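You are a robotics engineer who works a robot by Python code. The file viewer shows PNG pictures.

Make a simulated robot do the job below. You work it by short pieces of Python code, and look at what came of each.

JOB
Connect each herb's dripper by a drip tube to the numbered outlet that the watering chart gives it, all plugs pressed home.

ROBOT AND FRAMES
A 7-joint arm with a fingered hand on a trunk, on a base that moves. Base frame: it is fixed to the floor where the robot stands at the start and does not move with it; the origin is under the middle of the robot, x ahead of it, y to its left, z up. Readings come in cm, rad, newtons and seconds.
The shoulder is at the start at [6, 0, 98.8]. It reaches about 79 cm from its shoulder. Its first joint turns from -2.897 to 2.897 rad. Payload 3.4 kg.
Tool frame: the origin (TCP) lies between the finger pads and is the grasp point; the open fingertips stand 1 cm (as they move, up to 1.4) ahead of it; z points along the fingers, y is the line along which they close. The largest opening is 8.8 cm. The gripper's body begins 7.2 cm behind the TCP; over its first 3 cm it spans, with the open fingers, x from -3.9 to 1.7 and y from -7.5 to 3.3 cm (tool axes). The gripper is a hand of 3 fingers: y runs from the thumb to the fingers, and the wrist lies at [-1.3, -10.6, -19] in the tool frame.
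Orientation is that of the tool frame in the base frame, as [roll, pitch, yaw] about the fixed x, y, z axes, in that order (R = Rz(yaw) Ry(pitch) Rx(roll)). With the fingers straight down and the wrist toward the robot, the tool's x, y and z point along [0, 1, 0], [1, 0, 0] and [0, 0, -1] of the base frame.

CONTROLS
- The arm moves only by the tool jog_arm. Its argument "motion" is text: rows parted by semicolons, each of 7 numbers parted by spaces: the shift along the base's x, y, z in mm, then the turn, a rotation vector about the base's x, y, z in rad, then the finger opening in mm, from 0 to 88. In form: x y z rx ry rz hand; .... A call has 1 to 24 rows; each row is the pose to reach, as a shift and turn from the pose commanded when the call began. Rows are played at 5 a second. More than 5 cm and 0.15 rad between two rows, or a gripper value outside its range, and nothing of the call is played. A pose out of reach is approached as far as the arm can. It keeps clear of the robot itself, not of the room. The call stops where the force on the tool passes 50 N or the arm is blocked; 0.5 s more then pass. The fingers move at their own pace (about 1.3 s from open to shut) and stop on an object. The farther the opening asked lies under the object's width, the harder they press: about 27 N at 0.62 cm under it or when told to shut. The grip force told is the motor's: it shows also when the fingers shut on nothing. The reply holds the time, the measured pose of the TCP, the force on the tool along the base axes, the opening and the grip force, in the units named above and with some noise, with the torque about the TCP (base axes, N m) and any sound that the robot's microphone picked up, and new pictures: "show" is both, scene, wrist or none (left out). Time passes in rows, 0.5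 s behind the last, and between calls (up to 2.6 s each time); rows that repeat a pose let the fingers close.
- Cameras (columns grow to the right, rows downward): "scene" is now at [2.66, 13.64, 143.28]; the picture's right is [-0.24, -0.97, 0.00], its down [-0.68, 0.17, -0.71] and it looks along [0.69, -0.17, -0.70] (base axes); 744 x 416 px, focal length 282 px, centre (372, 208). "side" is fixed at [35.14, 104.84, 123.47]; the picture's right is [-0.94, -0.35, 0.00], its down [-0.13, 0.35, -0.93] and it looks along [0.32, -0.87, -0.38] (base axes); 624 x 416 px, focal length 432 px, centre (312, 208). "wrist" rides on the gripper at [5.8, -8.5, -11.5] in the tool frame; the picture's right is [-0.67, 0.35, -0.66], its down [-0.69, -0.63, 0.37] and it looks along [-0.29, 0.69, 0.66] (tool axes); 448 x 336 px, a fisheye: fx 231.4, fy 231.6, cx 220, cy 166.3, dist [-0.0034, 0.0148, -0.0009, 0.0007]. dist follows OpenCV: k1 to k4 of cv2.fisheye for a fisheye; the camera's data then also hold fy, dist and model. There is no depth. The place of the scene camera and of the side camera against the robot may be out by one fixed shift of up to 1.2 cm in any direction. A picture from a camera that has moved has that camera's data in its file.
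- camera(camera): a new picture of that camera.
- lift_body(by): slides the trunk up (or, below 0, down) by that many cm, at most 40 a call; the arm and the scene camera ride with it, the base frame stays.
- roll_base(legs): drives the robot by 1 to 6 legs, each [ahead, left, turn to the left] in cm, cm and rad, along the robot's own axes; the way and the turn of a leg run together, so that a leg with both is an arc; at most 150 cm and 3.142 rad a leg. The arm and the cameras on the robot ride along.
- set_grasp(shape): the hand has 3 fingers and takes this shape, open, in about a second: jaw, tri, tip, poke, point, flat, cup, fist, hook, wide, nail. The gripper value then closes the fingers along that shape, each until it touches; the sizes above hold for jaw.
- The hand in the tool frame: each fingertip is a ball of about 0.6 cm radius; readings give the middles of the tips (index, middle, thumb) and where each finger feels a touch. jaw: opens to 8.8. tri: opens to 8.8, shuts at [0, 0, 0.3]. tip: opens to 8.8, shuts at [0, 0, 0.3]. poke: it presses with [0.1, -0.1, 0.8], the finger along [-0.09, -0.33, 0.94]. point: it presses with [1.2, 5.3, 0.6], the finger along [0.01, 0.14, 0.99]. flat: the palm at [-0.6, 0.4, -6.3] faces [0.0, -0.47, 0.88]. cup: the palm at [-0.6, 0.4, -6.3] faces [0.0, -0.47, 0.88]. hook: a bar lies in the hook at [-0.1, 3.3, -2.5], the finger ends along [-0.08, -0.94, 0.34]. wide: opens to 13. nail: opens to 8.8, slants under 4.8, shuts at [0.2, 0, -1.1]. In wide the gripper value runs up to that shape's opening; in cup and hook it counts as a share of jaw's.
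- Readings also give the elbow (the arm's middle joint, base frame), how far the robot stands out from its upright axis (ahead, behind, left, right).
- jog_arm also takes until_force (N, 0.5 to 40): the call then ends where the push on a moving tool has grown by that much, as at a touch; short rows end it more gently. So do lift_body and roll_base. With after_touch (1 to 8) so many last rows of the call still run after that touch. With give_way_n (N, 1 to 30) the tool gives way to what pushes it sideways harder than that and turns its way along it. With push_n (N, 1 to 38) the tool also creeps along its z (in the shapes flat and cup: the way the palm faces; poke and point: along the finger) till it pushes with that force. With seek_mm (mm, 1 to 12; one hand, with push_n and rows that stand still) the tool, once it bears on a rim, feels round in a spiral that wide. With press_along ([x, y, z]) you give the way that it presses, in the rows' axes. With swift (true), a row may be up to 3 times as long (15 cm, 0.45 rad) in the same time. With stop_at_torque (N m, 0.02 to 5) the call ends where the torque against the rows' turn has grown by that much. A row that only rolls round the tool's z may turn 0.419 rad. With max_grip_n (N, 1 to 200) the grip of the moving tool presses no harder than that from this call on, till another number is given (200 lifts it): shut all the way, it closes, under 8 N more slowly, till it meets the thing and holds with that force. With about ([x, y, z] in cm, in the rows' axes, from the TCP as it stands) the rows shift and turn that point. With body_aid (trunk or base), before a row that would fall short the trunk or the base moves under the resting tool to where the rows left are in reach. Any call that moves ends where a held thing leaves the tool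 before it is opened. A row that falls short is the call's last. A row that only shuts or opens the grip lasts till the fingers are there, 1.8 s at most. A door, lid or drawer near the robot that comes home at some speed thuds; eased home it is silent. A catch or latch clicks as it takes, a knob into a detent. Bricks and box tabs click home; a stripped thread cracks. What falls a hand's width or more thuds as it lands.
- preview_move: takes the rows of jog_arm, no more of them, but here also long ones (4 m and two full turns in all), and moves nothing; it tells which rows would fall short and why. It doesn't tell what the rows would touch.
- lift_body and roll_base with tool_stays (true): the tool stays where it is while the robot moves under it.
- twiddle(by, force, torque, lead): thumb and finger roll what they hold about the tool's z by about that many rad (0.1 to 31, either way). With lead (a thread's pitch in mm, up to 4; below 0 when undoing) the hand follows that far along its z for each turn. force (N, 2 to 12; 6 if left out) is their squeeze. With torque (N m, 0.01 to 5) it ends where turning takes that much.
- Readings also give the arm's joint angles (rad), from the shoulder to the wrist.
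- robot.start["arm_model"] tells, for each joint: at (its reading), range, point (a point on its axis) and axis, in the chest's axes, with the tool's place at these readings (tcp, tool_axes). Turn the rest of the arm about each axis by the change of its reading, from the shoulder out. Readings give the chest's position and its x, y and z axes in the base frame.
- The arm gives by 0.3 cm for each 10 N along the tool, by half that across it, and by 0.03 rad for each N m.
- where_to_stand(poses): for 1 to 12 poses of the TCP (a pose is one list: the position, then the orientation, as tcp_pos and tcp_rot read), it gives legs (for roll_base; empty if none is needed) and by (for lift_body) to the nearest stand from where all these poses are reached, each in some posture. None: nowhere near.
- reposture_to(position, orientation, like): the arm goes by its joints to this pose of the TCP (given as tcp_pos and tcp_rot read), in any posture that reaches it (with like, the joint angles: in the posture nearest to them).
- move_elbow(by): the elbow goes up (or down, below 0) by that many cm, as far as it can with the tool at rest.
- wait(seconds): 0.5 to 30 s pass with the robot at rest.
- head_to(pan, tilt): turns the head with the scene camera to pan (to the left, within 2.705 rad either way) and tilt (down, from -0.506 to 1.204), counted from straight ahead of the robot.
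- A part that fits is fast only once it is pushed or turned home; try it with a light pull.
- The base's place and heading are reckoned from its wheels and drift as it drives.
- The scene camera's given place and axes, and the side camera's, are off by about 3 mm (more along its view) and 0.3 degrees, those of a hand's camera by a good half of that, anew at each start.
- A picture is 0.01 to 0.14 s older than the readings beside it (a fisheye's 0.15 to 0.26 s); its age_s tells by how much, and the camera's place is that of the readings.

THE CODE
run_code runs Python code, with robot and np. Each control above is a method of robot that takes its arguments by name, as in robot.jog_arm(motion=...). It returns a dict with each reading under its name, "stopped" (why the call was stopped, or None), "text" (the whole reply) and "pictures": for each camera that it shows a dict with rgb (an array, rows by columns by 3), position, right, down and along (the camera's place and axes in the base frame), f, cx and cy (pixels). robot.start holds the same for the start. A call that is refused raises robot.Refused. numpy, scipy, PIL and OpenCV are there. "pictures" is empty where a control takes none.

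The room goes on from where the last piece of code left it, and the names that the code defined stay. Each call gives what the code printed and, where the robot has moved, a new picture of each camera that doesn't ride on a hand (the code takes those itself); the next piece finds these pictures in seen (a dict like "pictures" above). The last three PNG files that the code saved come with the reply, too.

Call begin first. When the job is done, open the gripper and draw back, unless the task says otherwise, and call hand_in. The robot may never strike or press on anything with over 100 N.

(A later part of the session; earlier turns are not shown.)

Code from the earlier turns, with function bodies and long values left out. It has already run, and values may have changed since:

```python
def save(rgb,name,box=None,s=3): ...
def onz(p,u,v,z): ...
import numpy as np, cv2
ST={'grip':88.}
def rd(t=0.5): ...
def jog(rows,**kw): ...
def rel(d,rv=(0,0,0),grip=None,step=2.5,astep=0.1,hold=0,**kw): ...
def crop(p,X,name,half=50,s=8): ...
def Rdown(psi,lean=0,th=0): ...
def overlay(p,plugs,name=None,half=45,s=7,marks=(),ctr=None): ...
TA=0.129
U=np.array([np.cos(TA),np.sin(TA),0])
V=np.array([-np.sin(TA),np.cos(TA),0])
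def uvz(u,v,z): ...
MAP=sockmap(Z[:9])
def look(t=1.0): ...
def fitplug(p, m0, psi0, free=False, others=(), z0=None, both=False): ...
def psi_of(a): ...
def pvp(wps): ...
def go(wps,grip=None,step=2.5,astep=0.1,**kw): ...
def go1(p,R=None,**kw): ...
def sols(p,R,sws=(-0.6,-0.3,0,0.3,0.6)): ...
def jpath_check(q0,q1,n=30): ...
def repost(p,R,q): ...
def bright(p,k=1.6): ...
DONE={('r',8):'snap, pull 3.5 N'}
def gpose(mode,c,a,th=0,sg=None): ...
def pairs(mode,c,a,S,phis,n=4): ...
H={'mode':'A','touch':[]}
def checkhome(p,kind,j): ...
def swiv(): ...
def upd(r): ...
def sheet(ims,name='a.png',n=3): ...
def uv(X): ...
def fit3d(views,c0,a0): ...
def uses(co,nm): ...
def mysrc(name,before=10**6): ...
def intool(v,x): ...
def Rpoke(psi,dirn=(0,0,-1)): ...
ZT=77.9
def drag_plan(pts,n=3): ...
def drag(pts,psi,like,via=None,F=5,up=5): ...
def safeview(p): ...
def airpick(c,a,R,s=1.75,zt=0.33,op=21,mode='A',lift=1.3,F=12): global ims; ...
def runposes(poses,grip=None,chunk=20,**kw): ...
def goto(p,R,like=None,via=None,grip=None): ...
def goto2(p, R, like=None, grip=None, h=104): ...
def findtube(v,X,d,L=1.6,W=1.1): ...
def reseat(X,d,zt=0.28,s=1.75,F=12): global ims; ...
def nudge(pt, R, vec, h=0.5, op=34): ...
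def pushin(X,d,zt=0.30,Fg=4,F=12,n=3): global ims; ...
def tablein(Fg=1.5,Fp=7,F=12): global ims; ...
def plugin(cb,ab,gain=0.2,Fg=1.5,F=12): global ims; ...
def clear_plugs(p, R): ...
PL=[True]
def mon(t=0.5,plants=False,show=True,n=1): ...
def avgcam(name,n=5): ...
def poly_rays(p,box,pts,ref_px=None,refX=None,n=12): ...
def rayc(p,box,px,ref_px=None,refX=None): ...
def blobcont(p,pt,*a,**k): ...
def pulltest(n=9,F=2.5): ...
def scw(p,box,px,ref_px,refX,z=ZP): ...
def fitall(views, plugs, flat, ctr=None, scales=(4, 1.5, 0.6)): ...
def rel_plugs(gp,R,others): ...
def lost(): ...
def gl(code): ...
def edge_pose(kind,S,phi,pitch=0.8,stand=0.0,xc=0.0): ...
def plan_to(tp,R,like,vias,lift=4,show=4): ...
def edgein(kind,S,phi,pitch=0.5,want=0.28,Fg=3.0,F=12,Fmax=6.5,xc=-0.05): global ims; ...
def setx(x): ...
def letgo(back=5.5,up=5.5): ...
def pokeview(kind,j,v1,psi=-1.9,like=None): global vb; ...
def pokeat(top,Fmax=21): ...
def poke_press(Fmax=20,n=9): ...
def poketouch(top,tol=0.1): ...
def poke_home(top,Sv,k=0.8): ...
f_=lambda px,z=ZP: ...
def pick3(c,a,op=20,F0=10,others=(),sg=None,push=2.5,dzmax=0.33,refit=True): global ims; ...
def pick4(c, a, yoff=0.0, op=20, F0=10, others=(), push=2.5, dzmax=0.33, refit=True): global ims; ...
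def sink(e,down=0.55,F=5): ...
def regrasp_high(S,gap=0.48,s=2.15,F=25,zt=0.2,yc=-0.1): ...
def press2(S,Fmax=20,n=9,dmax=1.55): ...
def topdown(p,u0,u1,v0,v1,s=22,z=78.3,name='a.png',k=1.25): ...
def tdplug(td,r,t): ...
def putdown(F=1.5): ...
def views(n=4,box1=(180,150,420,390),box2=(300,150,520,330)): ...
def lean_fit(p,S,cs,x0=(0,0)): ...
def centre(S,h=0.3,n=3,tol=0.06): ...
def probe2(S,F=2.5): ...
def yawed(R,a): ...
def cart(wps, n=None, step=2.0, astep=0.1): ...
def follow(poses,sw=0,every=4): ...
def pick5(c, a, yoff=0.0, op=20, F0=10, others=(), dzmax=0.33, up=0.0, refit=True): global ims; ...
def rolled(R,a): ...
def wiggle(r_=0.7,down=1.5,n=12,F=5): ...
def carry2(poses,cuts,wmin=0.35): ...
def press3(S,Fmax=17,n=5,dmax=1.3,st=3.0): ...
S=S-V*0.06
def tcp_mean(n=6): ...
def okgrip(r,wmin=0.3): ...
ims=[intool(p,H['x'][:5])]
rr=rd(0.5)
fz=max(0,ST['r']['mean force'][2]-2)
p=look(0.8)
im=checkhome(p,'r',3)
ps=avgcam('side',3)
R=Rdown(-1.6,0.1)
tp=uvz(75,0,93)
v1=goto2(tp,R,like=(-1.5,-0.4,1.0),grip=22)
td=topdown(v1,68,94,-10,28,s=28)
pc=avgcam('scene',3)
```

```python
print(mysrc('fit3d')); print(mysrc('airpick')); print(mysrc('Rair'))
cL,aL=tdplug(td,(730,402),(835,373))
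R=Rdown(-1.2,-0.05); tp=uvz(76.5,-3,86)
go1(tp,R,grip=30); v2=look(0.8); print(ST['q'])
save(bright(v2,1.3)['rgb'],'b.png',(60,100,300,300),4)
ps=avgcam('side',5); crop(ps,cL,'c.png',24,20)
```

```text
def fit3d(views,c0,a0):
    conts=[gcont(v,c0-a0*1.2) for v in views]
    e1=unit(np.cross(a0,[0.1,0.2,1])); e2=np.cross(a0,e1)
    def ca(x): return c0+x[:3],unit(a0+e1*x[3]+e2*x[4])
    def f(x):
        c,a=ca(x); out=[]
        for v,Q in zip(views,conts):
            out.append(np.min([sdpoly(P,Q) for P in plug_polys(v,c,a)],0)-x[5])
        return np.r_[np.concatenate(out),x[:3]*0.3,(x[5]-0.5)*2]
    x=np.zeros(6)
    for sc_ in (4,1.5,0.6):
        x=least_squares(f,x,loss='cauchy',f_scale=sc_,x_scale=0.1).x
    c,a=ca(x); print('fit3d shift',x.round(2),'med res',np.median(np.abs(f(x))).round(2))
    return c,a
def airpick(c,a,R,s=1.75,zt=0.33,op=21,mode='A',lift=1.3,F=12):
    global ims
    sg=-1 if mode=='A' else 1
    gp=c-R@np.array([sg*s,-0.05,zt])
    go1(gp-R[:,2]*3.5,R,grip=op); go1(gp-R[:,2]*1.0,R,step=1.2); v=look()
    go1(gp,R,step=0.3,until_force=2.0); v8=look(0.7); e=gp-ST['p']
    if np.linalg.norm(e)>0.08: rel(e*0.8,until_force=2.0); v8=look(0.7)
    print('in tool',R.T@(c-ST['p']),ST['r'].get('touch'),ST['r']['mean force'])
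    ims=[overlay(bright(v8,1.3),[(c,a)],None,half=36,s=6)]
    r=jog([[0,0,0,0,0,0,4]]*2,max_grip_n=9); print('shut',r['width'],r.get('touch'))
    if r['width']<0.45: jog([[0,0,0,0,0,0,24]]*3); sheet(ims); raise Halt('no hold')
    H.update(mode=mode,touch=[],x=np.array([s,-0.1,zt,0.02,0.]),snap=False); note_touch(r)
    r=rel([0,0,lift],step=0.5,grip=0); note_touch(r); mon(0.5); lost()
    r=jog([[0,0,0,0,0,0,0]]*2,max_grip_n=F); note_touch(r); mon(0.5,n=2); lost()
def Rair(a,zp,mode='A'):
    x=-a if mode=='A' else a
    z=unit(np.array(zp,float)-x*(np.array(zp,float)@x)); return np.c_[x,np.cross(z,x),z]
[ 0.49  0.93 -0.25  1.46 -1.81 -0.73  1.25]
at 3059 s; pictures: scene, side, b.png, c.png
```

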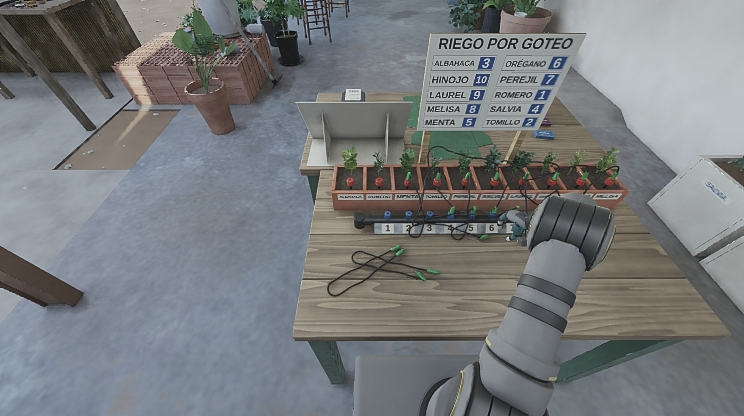

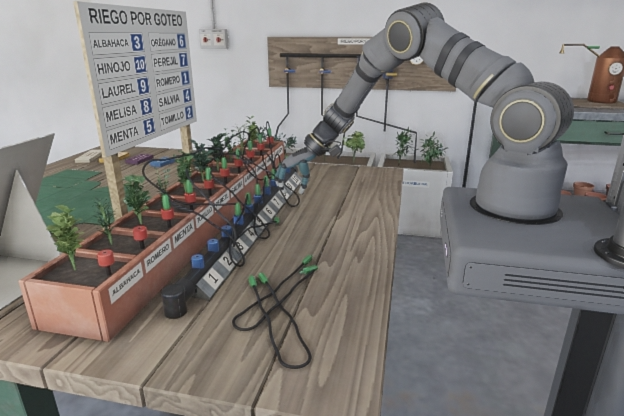

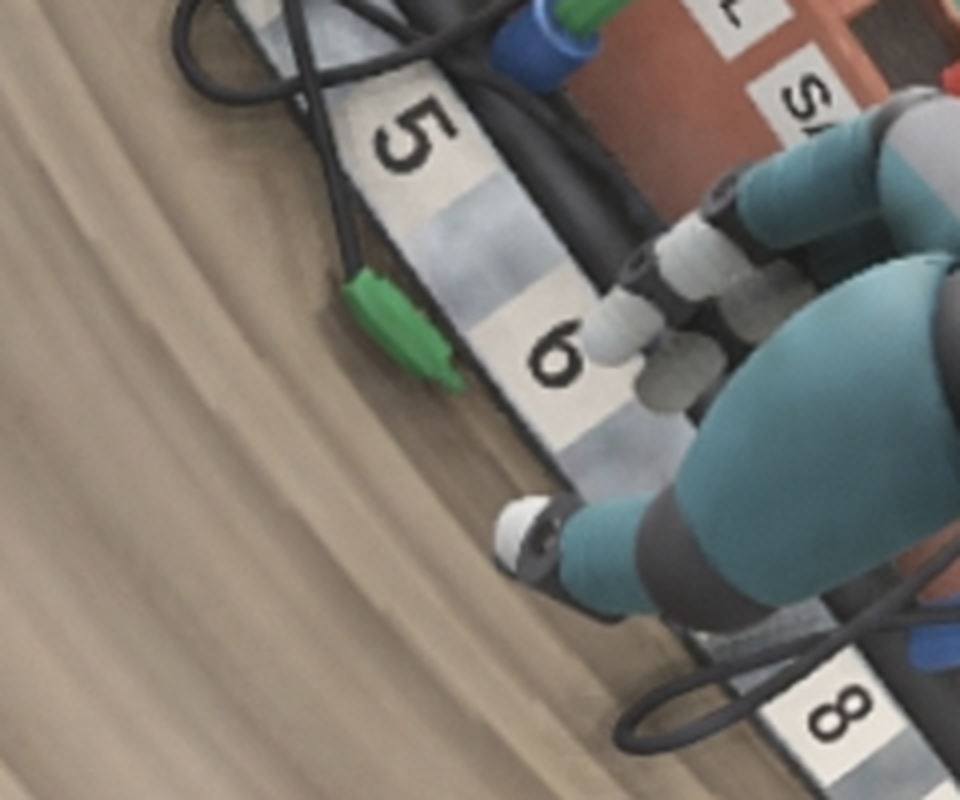

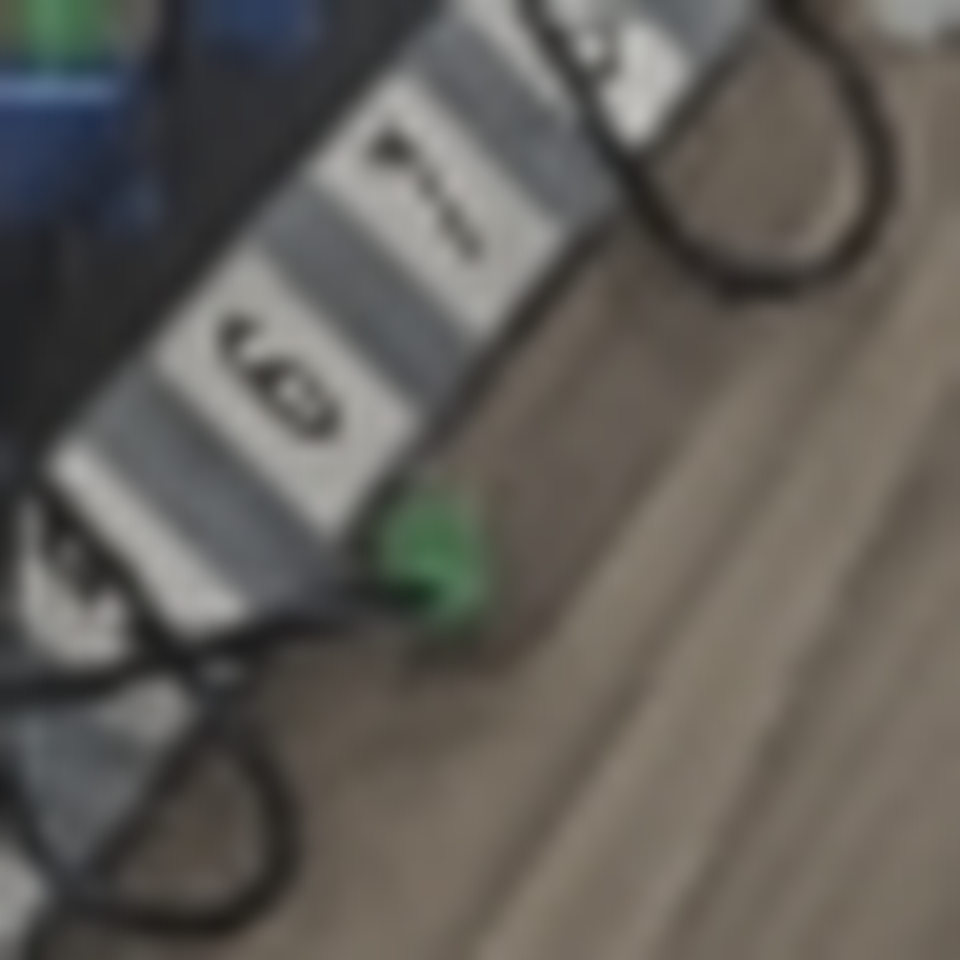

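```python
c3,a3=fit3d([v1,v2],cL,aL); print(uv(c3),uv(a3),psi_of(a3),'rear',uv(c3-a3*2.96))
sheet([overlay(bright(v,1.3),[(c3,a3)],half=36,s=6) for v in (v1,v2)],n=2)
# strip foot line from v2
for px in [(60+470/4,100+355/4),(60+560/4,100+470/4),(60+375/4,100+225/4)]: print(uv(onz(v2,*px,ZT)))
```

```text
fit3d shift [ 0.28  0.01 -0.53 -0.13  0.22  0.49] med res 0.15
[80.57 -0.81 78.04] [ 0.34 -0.91 -0.23] -1.0877097622256442 rear [79.56  1.88 78.73]
[81.82 -1.42 77.9 ]
[81.93 -5.45 77.9 ]
[81.76  2.91 77.9 ]
at 3059 s; pictures: a.png
```

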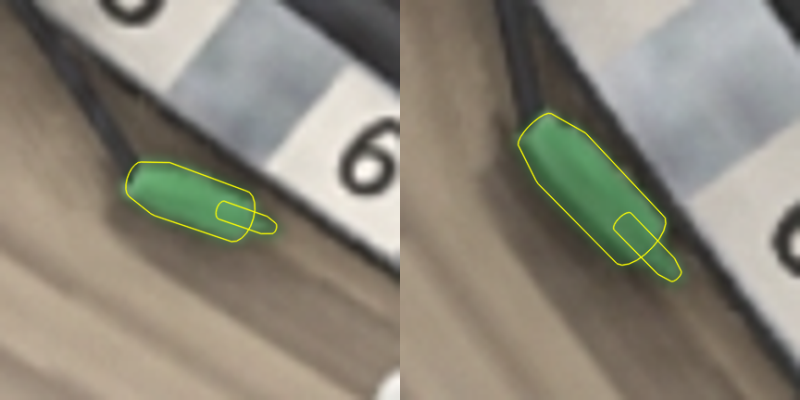

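```python
R=Rdown(-1.3,-0.22); op=34
tipsF=np.array([-0.2,op/20+0.7,0.3])
pt=uvz(81.5,1.3,79.2); tp=pt-R@tipsF
print(uv(tp),'thumb',uv(tp+R@np.array([0,-(op/20+0.75),0.3])))
op=24; tipsF=np.array([-0.2,op/20+0.7,0.3]); R=Rdown(-1.3,-0.15); tp=pt-R@tipsF
print(uv(tp),'thumb',uv(tp+R@np.array([0,-(op/20+0.75),0.3])))
go1(tp+[0,0,3],R,grip=op,step=1.5); look(0.7)
r=go1(tp+[0,0,1.0],R,step=0.6); p=look(0.7); d=tp-ST['p']
r=jog([[d[0]*10,d[1]*10,-1.0*(i+1),0,0,0,op] for i in range(11)],until_force=2); p=look(0.5)
print(r['stopped'],uv(ST['p']+R@tipsF),ST['r'].get('touch'),ST['r']['mean force'])
save(bright(p,1.5)['rgb'],'a.png',(110,120,300,290),5)
```

```text
[79.09  1.15 78.97] thumb [76.79  0.81 78.14]
[79.57  1.22 79.21] thumb [77.7   0.94 78.62]
stopped in row 11: the force on the tool changed by as much as was asked; the commanded pose now lies on the row's line, as far along as the tool got [81.41  1.52 79.3 ] [None, [-1.04, 3.44, 0.02], [0.33, -2.06, 1.02]] [0.08, -0.02, 1.18]
at 3067 s; pictures: scene, side, a.png
```

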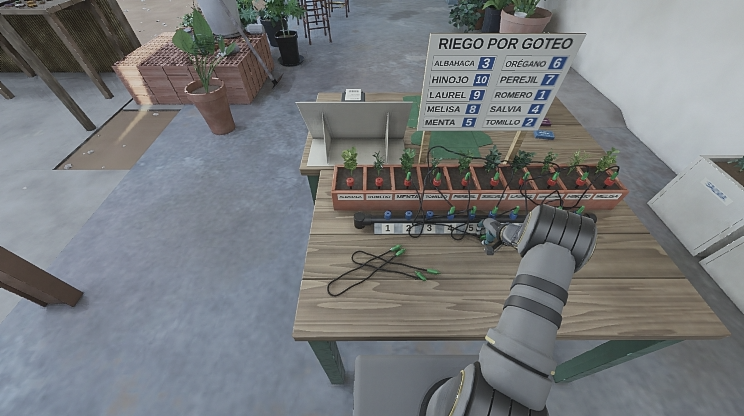

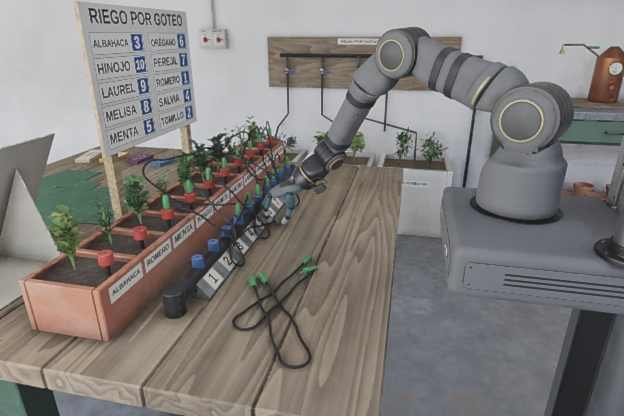

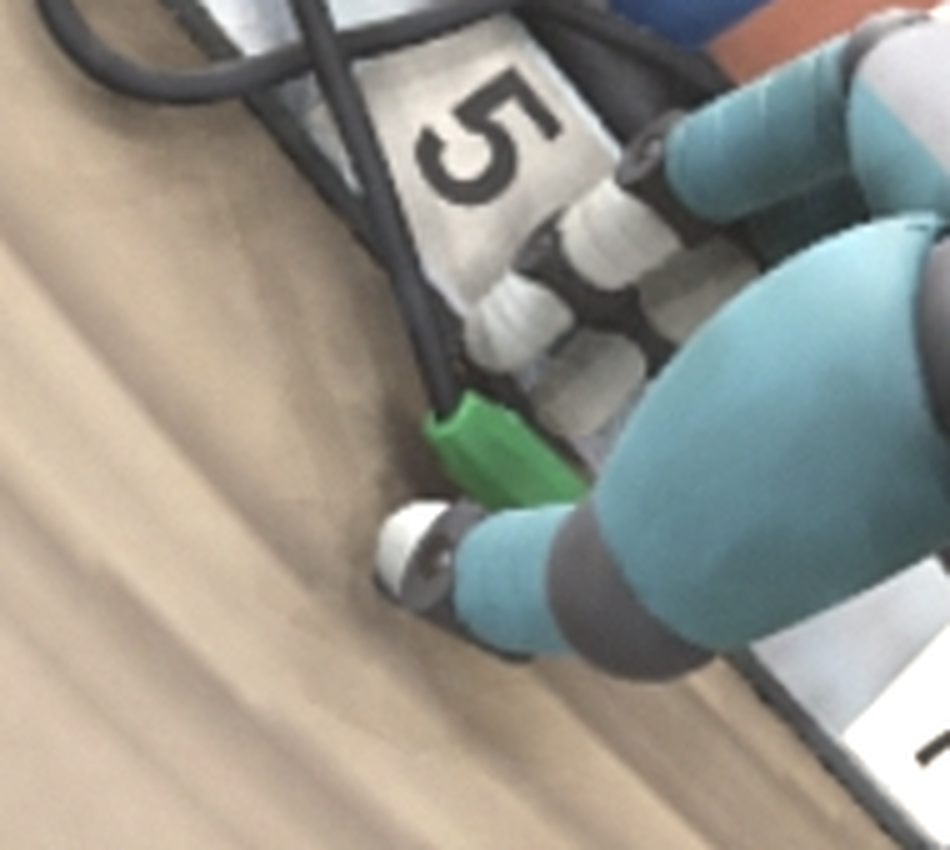

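```python
z0=ST['p'][2]; P0=ST['p'].copy(); R0=Rdown(-1.3,0)
wps=[(P0-U*0.6+[0,0,0.08],Rdown(-1.3,-0.13)),(P0-U*1.5+[0,0,-0.02],Rdown(-1.3,-0.06)),(P0-U*2.5+[0,0,-0.14],R0),(P0-U*7+V*0.8+[0,0,-0.14],Rdown(-1.5,0))]
go(wps,grip=24,step=0.5,until_force=6); p=look(0.7)
print(uv(ST['p']),ST['r'].get('touch'),ST['r']['mean force'])
save(bright(p,1.3)['rgb'],'a.png',(90,100,300,290),5)
```

```text
[72.62  2.05 79.03] None [-0.1, -0.1, -0.08]
at 3072 s; pictures: scene, side, a.png
```

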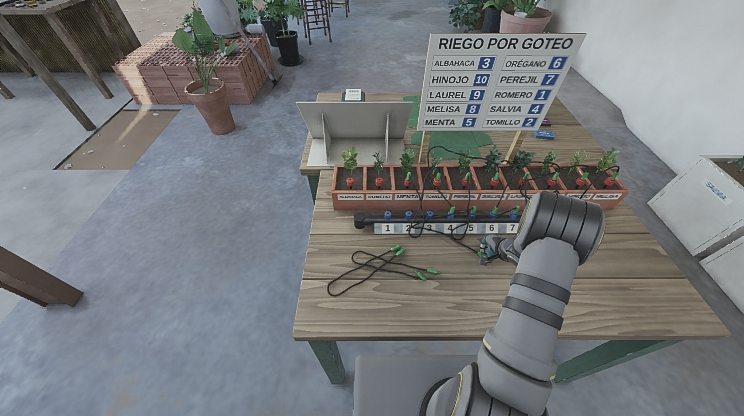

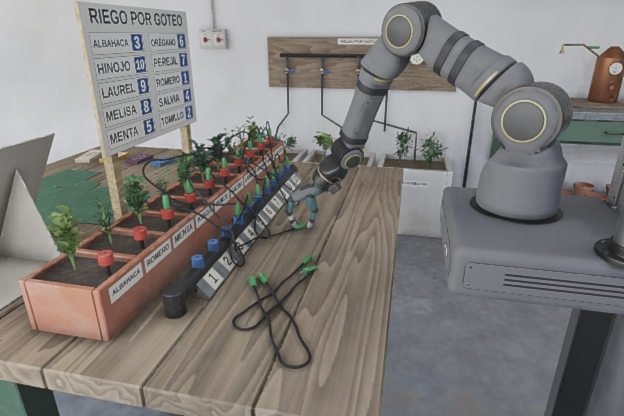

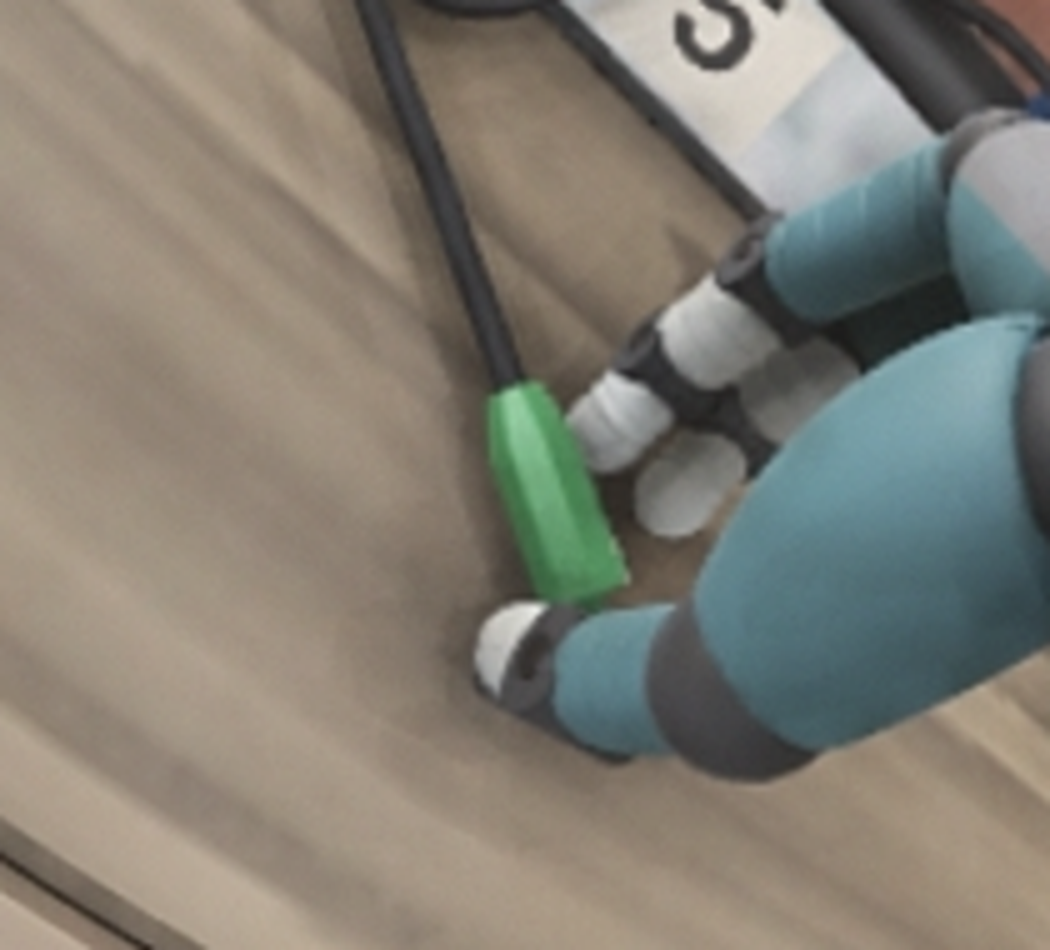

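```python
rel(U*0.3,step=0.3); rel([0,0,4.5],step=1.0); v1=look(1.0)
td=topdown(v1,68,84,-4,14,s=45)
save(bright(v1,1.3)['rgb'],'b.png',None,2)
ps=avgcam('side',5); crop(ps,uvz(74,4,79),'c.png',30,16)
```

```text
at 3076 s; pictures: scene, side, a.png, b.png, c.png
```

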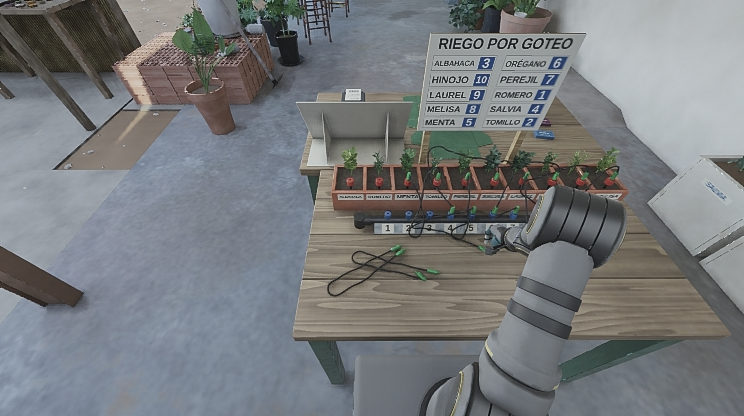

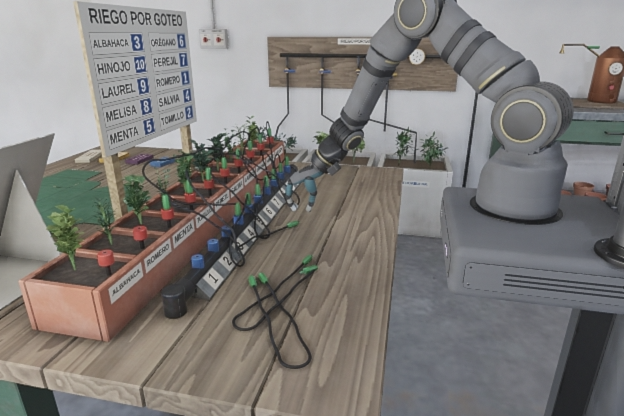

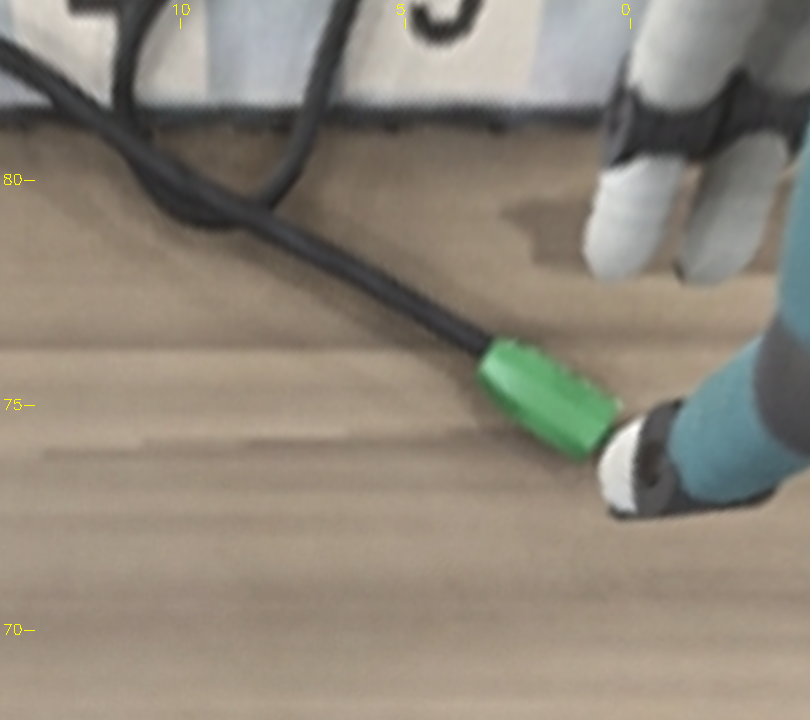

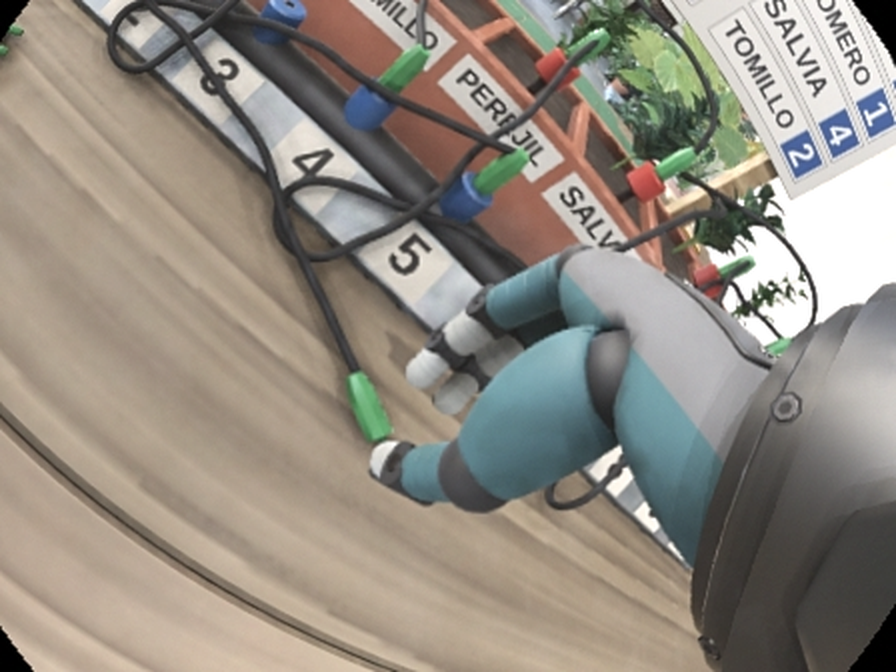

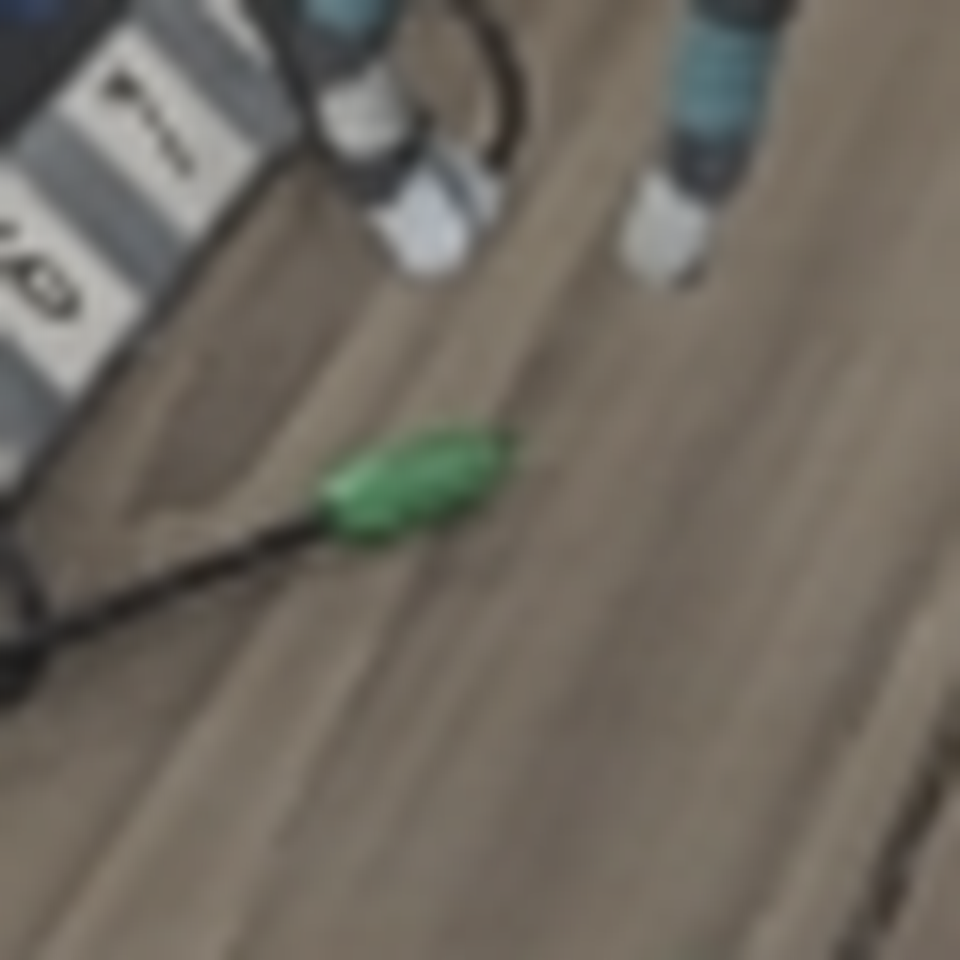

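```python
c,a=tdplug(td,(490,355),(635,450)); c,a,r1,r2=fitplug(v1,c-a*1.5,psi_of(a)); print(uv(c),psi_of(a),r1,r2)
S=MAP['b'][1]; o=pairs('A',c,a,S,[0.0,-0.2,0.2],n=3)
gp,R=gpose('A',c,a)
go1(gp+a*1.5+[0,0,4.5],R,grip=20); v=look(0.7); print(ST['q'],swiv())
c2,a2,r1,r2=fitplug(v,c-a*1.5,psi_of(a)); print(uv(c2),psi_of(a2),r1,r2)
sheet([overlay(bright(v,1.3),[(c2,a2)],half=50,s=6)],n=1)
```

```text
[74.19  0.82 78.57] -2.0412457655588856 0.16571803125305476 0.9724770642201835
A 2.76 phi 0.0 g [ 0.74  0.99  0.4   1.75  0.93 -0.39 -1.03] 0.35 i [-0.35  1.36  0.    1.43  1.02 -1.38  1.27]
A 3.13 phi 0.2 g [ 0.74  0.99  0.4   1.75  0.93 -0.39 -1.03] 0.35 i [-0.26  1.32  0.    1.57  0.72 -1.38  1.4 ]
A 3.16 phi -0.2 g [ 0.74  0.99  0.4   1.75  0.93 -0.39 -1.03] 0.35 i [-0.4   1.44  0.    1.22  1.28 -1.42  1.11]
wd grasp 42.0 39.9 ins [48.3, 51.3, 46.0]
[ 0.13  0.82 -0.35  1.83 -0.63 -0.13  0.95] -0.2571569972932453
[74.53  0.41 78.57] -1.9989483323651815 0.14471111021756028 1.0
at 3079 s; pictures: scene, side, a.png
```

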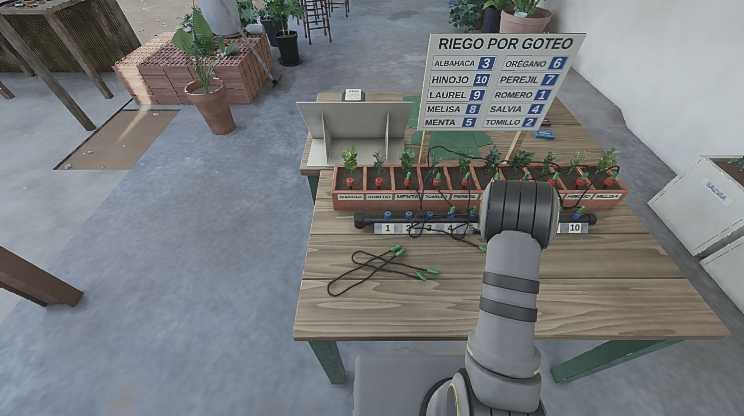

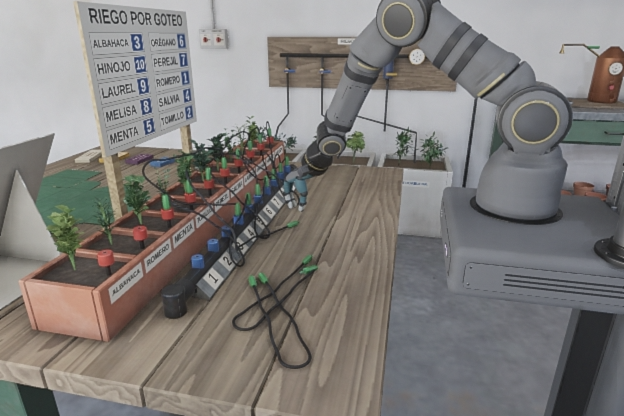

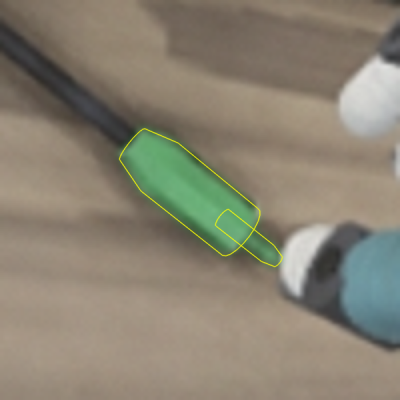

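```python
gp,R=gpose('A',c2,a2); hp=gp+a2*1.5+[0,0,13]
go1(hp,R)
S_=sols(hp,R,(0.4,)); print(S_)
q=min(S_,key=lambda s:np.abs(s[0][4:]-np.array([0.93,-0.39,-1.03])).sum())[0]
print(jpath_check(ST['q'],q))
repost(hp,R,q); print(ST['q'],swiv())
go1(gp+a2*1.5+[0,0,4.5],R,grip=20); v=look(0.7); print(ST['q'],swiv())
c2,a2,r1,r2=fitplug(v,c2-a2*1.5,psi_of(a2)); print(uv(c2),psi_of(a2),r1,r2)
c,a=pick5(c2,a2)
print(ST['r'].get('touch'))
for i in range(2): mon(1.5,n=2,show=True); print(ST['r'].get('touch'))
sheet(ims); print(ST['q'],swiv())
```

```text
[(array([ 1.01,  0.67,  0.67,  1.85, -1.49,  0.37,  1.31]), 0.4, np.float64(0.7128270144997519)), (array([ 1.01,  0.67,  0.67,  1.85,  1.65, -0.37, -1.84]), 0.4, np.float64(0.7128270144997519))]
(np.float64(90.8), np.float64(83.6))
joint path: lowest z, farthest u (np.float64(90.8), np.float64(83.6))
[ 0.99  0.66  0.64  1.85  1.68 -0.36 -1.85] 0.3773386043141571
[ 0.91  0.89  0.55  1.81  1.13 -0.37 -1.36] 0.42952339402110684
[74.65  0.53 78.57] -2.00078953057844 0.20256408756747896 1.0
multi [([73.87, 9.98], -2.02)] 0.2
down dz 0.06 tool [-1.66 -0.21  0.37] [0.29, -0.14, 1.08] [[0.95, 1.61, 0.99], None, [0.26, -2.04, 1.03]] [[0.82, 1.63, 0.97], [-0.62, 1.51, 1.03], None]
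shut 0.86 9.6 [[0.54, 0.49, 0.35], [-0.95, 0.48, 0.33], [-0.05, -0.68, 0.19]] None dz 0.12
t 3094 w 0.78 g 9.3 x [ 1.72 -0.12  0.46  0.03  0.01  0.21] tip [-2.8  -0.2   0.44] (0.21, 55, np.float64(-0.11), np.float64(0.0)) 
t 3096 w 0.78 g 10.0 x [ 1.75 -0.12  0.45  0.01 -0.01  0.17] tip [-2.83 -0.14  0.47] (0.21, 54, np.float64(-0.11), np.float64(-0.03)) 
t 3097 w 0.78 g 10.3 x [ 1.76 -0.11  0.46  0.02  0.02  0.15] tip [-2.84 -0.16  0.41] (0.23, 54, np.float64(-0.11), np.float64(0.0)) 
[[0.4, 0.52, 0.29], [-0.86, 0.48, 0.27], [-0.01, -0.73, 0.24]]
t 3099 w 0.78 g 10.3 x [ 1.75 -0.11  0.46  0.02  0.01  0.14] tip [-2.83 -0.16  0.45] (0.19, 54, np.float64(-0.11), np.float64(0.0)) 
[[0.41, 0.47, 0.26], [-0.86, 0.47, 0.31], [-0.01, -0.65, 0.2]]
t 3101 w 0.78 g 9.5 x [ 1.75 -0.11  0.46  0.   -0.01  0.15] tip [-2.83 -0.12  0.5 ] (0.2, 54, np.float64(-0.11), np.float64(-0.03)) 
[[0.36, 0.45, 0.31], [-0.95, 0.55, 0.26], [0.01, -0.72, 0.25]]
[ 0.89  1.    0.57  1.76  1.02 -0.44 -1.28] 0.4957332442060902
at 3101 s; pictures: scene, side, a.png
```

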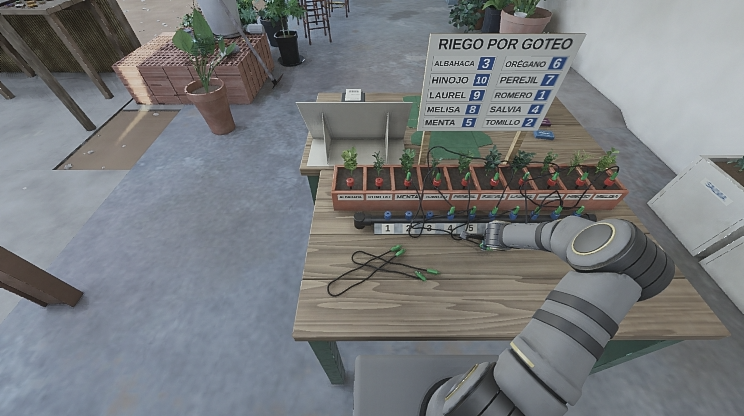

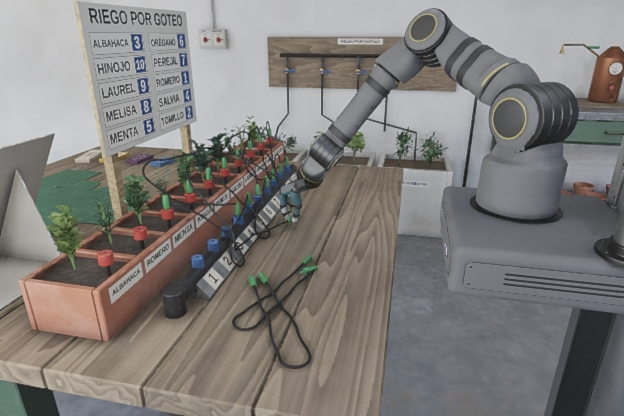

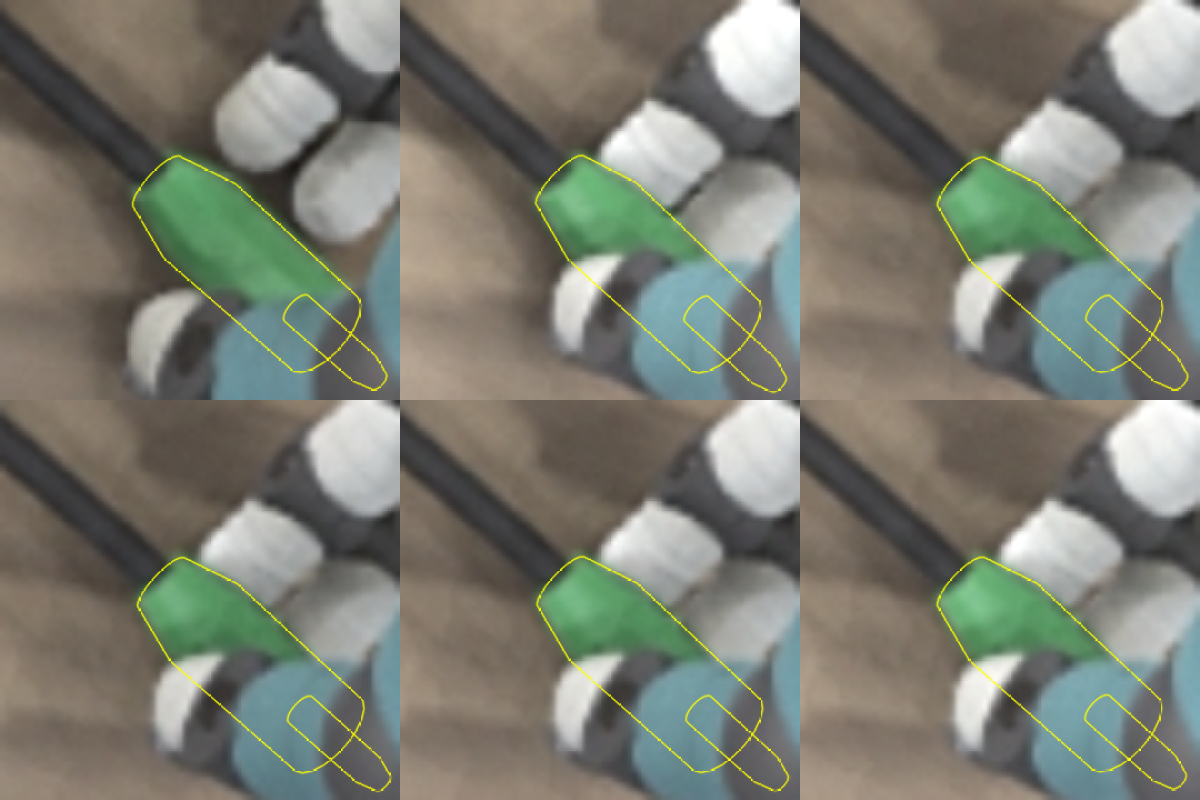

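```python
h0=np.arctan2(ST['R'][1,0],ST['R'][0,0]); print(h0)
W1=[(ST['p'],h0,np.pi/2),(uvz(75,3,85),h0-0.2,1.3),(uvz(75,7,92),0.55,0.8),(uvz(77,13,97),0.3,0.35),(uvz(78,21,98),TA,0.08)]
poses=cart(W1); follow(poses,sw=0.35,every=4); print(len(poses)); print(pvp(poses[::3]))
ims=[]
carry2(poses,[4,9,14])
print(ST['q'],swiv())
views(3,(130,100,400,330),(320,130,540,290))
```

```text
1.1418643393003325
0 [75.44  2.13 81.56] [ 0.79  0.91  0.43  1.79  0.95 -0.32 -1.03] m 0.78 jump 0.25 wd 41.3
4 [75.    3.57 86.  ] [ 0.91  0.77  0.5   1.95  0.59 -0.29 -0.38] m 0.61 jump 0.20 wd 37.9
8 [75.    5.86 90.  ] [ 0.97  0.67  0.57  2.14  0.27 -0.47  0.29] m 0.43 jump 0.13 wd 33.7
12 [75.67  9.   93.67] [ 0.9   0.62  0.61  2.28  0.25 -0.79  0.67] m 0.28 jump 0.09 wd 30.3
16 [77. 13. 97.] [ 0.64  0.67  0.56  2.31  0.4  -1.19  0.94] m 0.25 jump 0.10 wd 29.6
20 [77.8 19.4 97.8] [ 0.23  0.8   0.46  2.19  0.7  -1.52  1.11] m 0.38 jump 0.08 wd 32.6
21 [78. 21. 98.] [ 0.14  0.85  0.44  2.13  0.78 -1.59  1.15] m 0.42 jump 0.07 wd 33.9
22
every row is in reach
t 3103 w 0.66 g 10.0 x [ 1.7  -0.11  0.48  0.   -0.03  0.18] tip [-2.78 -0.12  0.57] (0.21, 53, np.float64(-0.11), np.float64(-0.03)) 
     [[0.48, 0.52, 0.33], [-0.87, 0.57, 0.34], [-0.07, -0.71, 0.2]] [74.91  2.97 84.89]
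t 3105 w 0.59 g 10.4 x [ 1.73 -0.11  0.53  0.01  0.01  0.21] tip [-2.81 -0.13  0.51] (0.16, 56, np.float64(-0.1), np.float64(-0.01)) 
     [[0.5, 0.48, 0.34], [-0.95, 0.44, 0.43], [0.01, -0.67, 0.28]] [75.07  5.98 90.19]
t 3107 w 0.62 g 10.0 x [ 1.74 -0.12  0.58  0.    0.09  0.06] tip [-2.81 -0.13  0.33] (0.37, 60, np.float64(-0.1), np.float64(-0.02)) 
     [[0.56, 0.45, 0.31], [-0.97, 0.5, 0.33], [-0.01, -0.67, 0.31]] [75.79 10.01 94.48]
   ** heard thud 3109.7
{'stopped': 'stopped in row 8: the held thing left the tool; the commanded pose is now the measured one', 'tcp_pos': [74.92, 29.66, 97.73], 'tcp_rot': [3.135, -1.464, 0.153], 'wrist_force': [-0.3, 1.0, 0.4], 'moment': [-0.04, 0.03, 0.01], 'width': 0.01, 'grip_force': 6.9, 'joint angles': [0.93, 1.592, 1.169, 2.161, -0.061, -1.854, 0.295]} {"joints allow a turn about the tool's z of": [3.142, -6.283], 'heard': 'thud', 'stopped in row 8': 'the held thing left the tool; the commanded pose is now the measured one', 'mean force': [-0.3, 1.0, 0.4]}
Traceback (most recent call last):
  File "code462", line 5, in <module>
    carry2(poses,[4,9,14])
    ~~~~~~^^^^^^^^^^^^^^^^
  File "code444", line 4, in carry2
    runposes(poses[i0:i]); i0=i; mon(0.5); lost(); t=ST['r'].get('touch'); print('    ',t,uv(ST['p']))
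    ~~~~~~~~^^^^^^^^^^^^^
  File "code179", line 10, in runposes
    return _runposes(out,grip,chunk,**kw)
Halt: stopped in row 8: the held thing left the tool; the commanded pose is now the measured one
at 3110 s; pictures: scene, side
```

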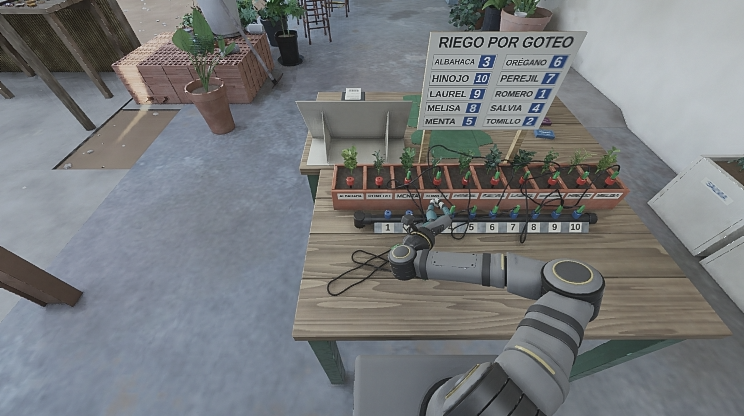

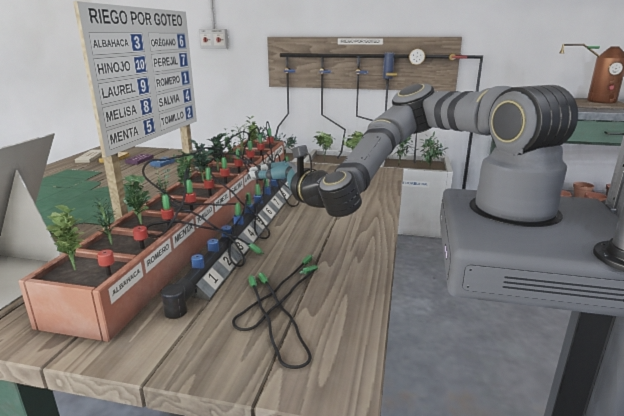

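```python
jog([[0,0,0,0,0,0,22]]*2); print(swiv(),ST['cp'])
r=upd(robot.move_elbow(by=25)); print(ST['q'],swiv(),r['stopped'])
R=Rdown(-1.7,0.1); tp=uvz(75,14,93)
v1=goto2(tp,R,like=(-1.5,-0.4,1.0),grip=22)
print(ST['q'],swiv())
td=topdown(v1,68,94,4,38,s=30)
save(bright(v1,1.3)['rgb'],'b.png',None,2)
ps=avgcam('side',4); save(bright(ps,1.3)['rgb'],'c.png',(150,160,340,310),6)
```

```text
1.4431036211099517 [ 20.06  25.21 110.9 ]
[-0.01  0.76  0.26  2.17  0.83 -1.45  1.21] 0.18837621593855053 None
joint path: lowest z, farthest u (np.float64(99.9), np.float64(87.7))
q [ 0.19  0.44 -0.01  1.95 -0.13  0.21  0.17]
[ 0.19  0.44 -0.01  1.95 -0.13  0.21  0.17] -0.004358252973003121
at 3120 s; pictures: scene, side, a.png, b.png, c.png
```

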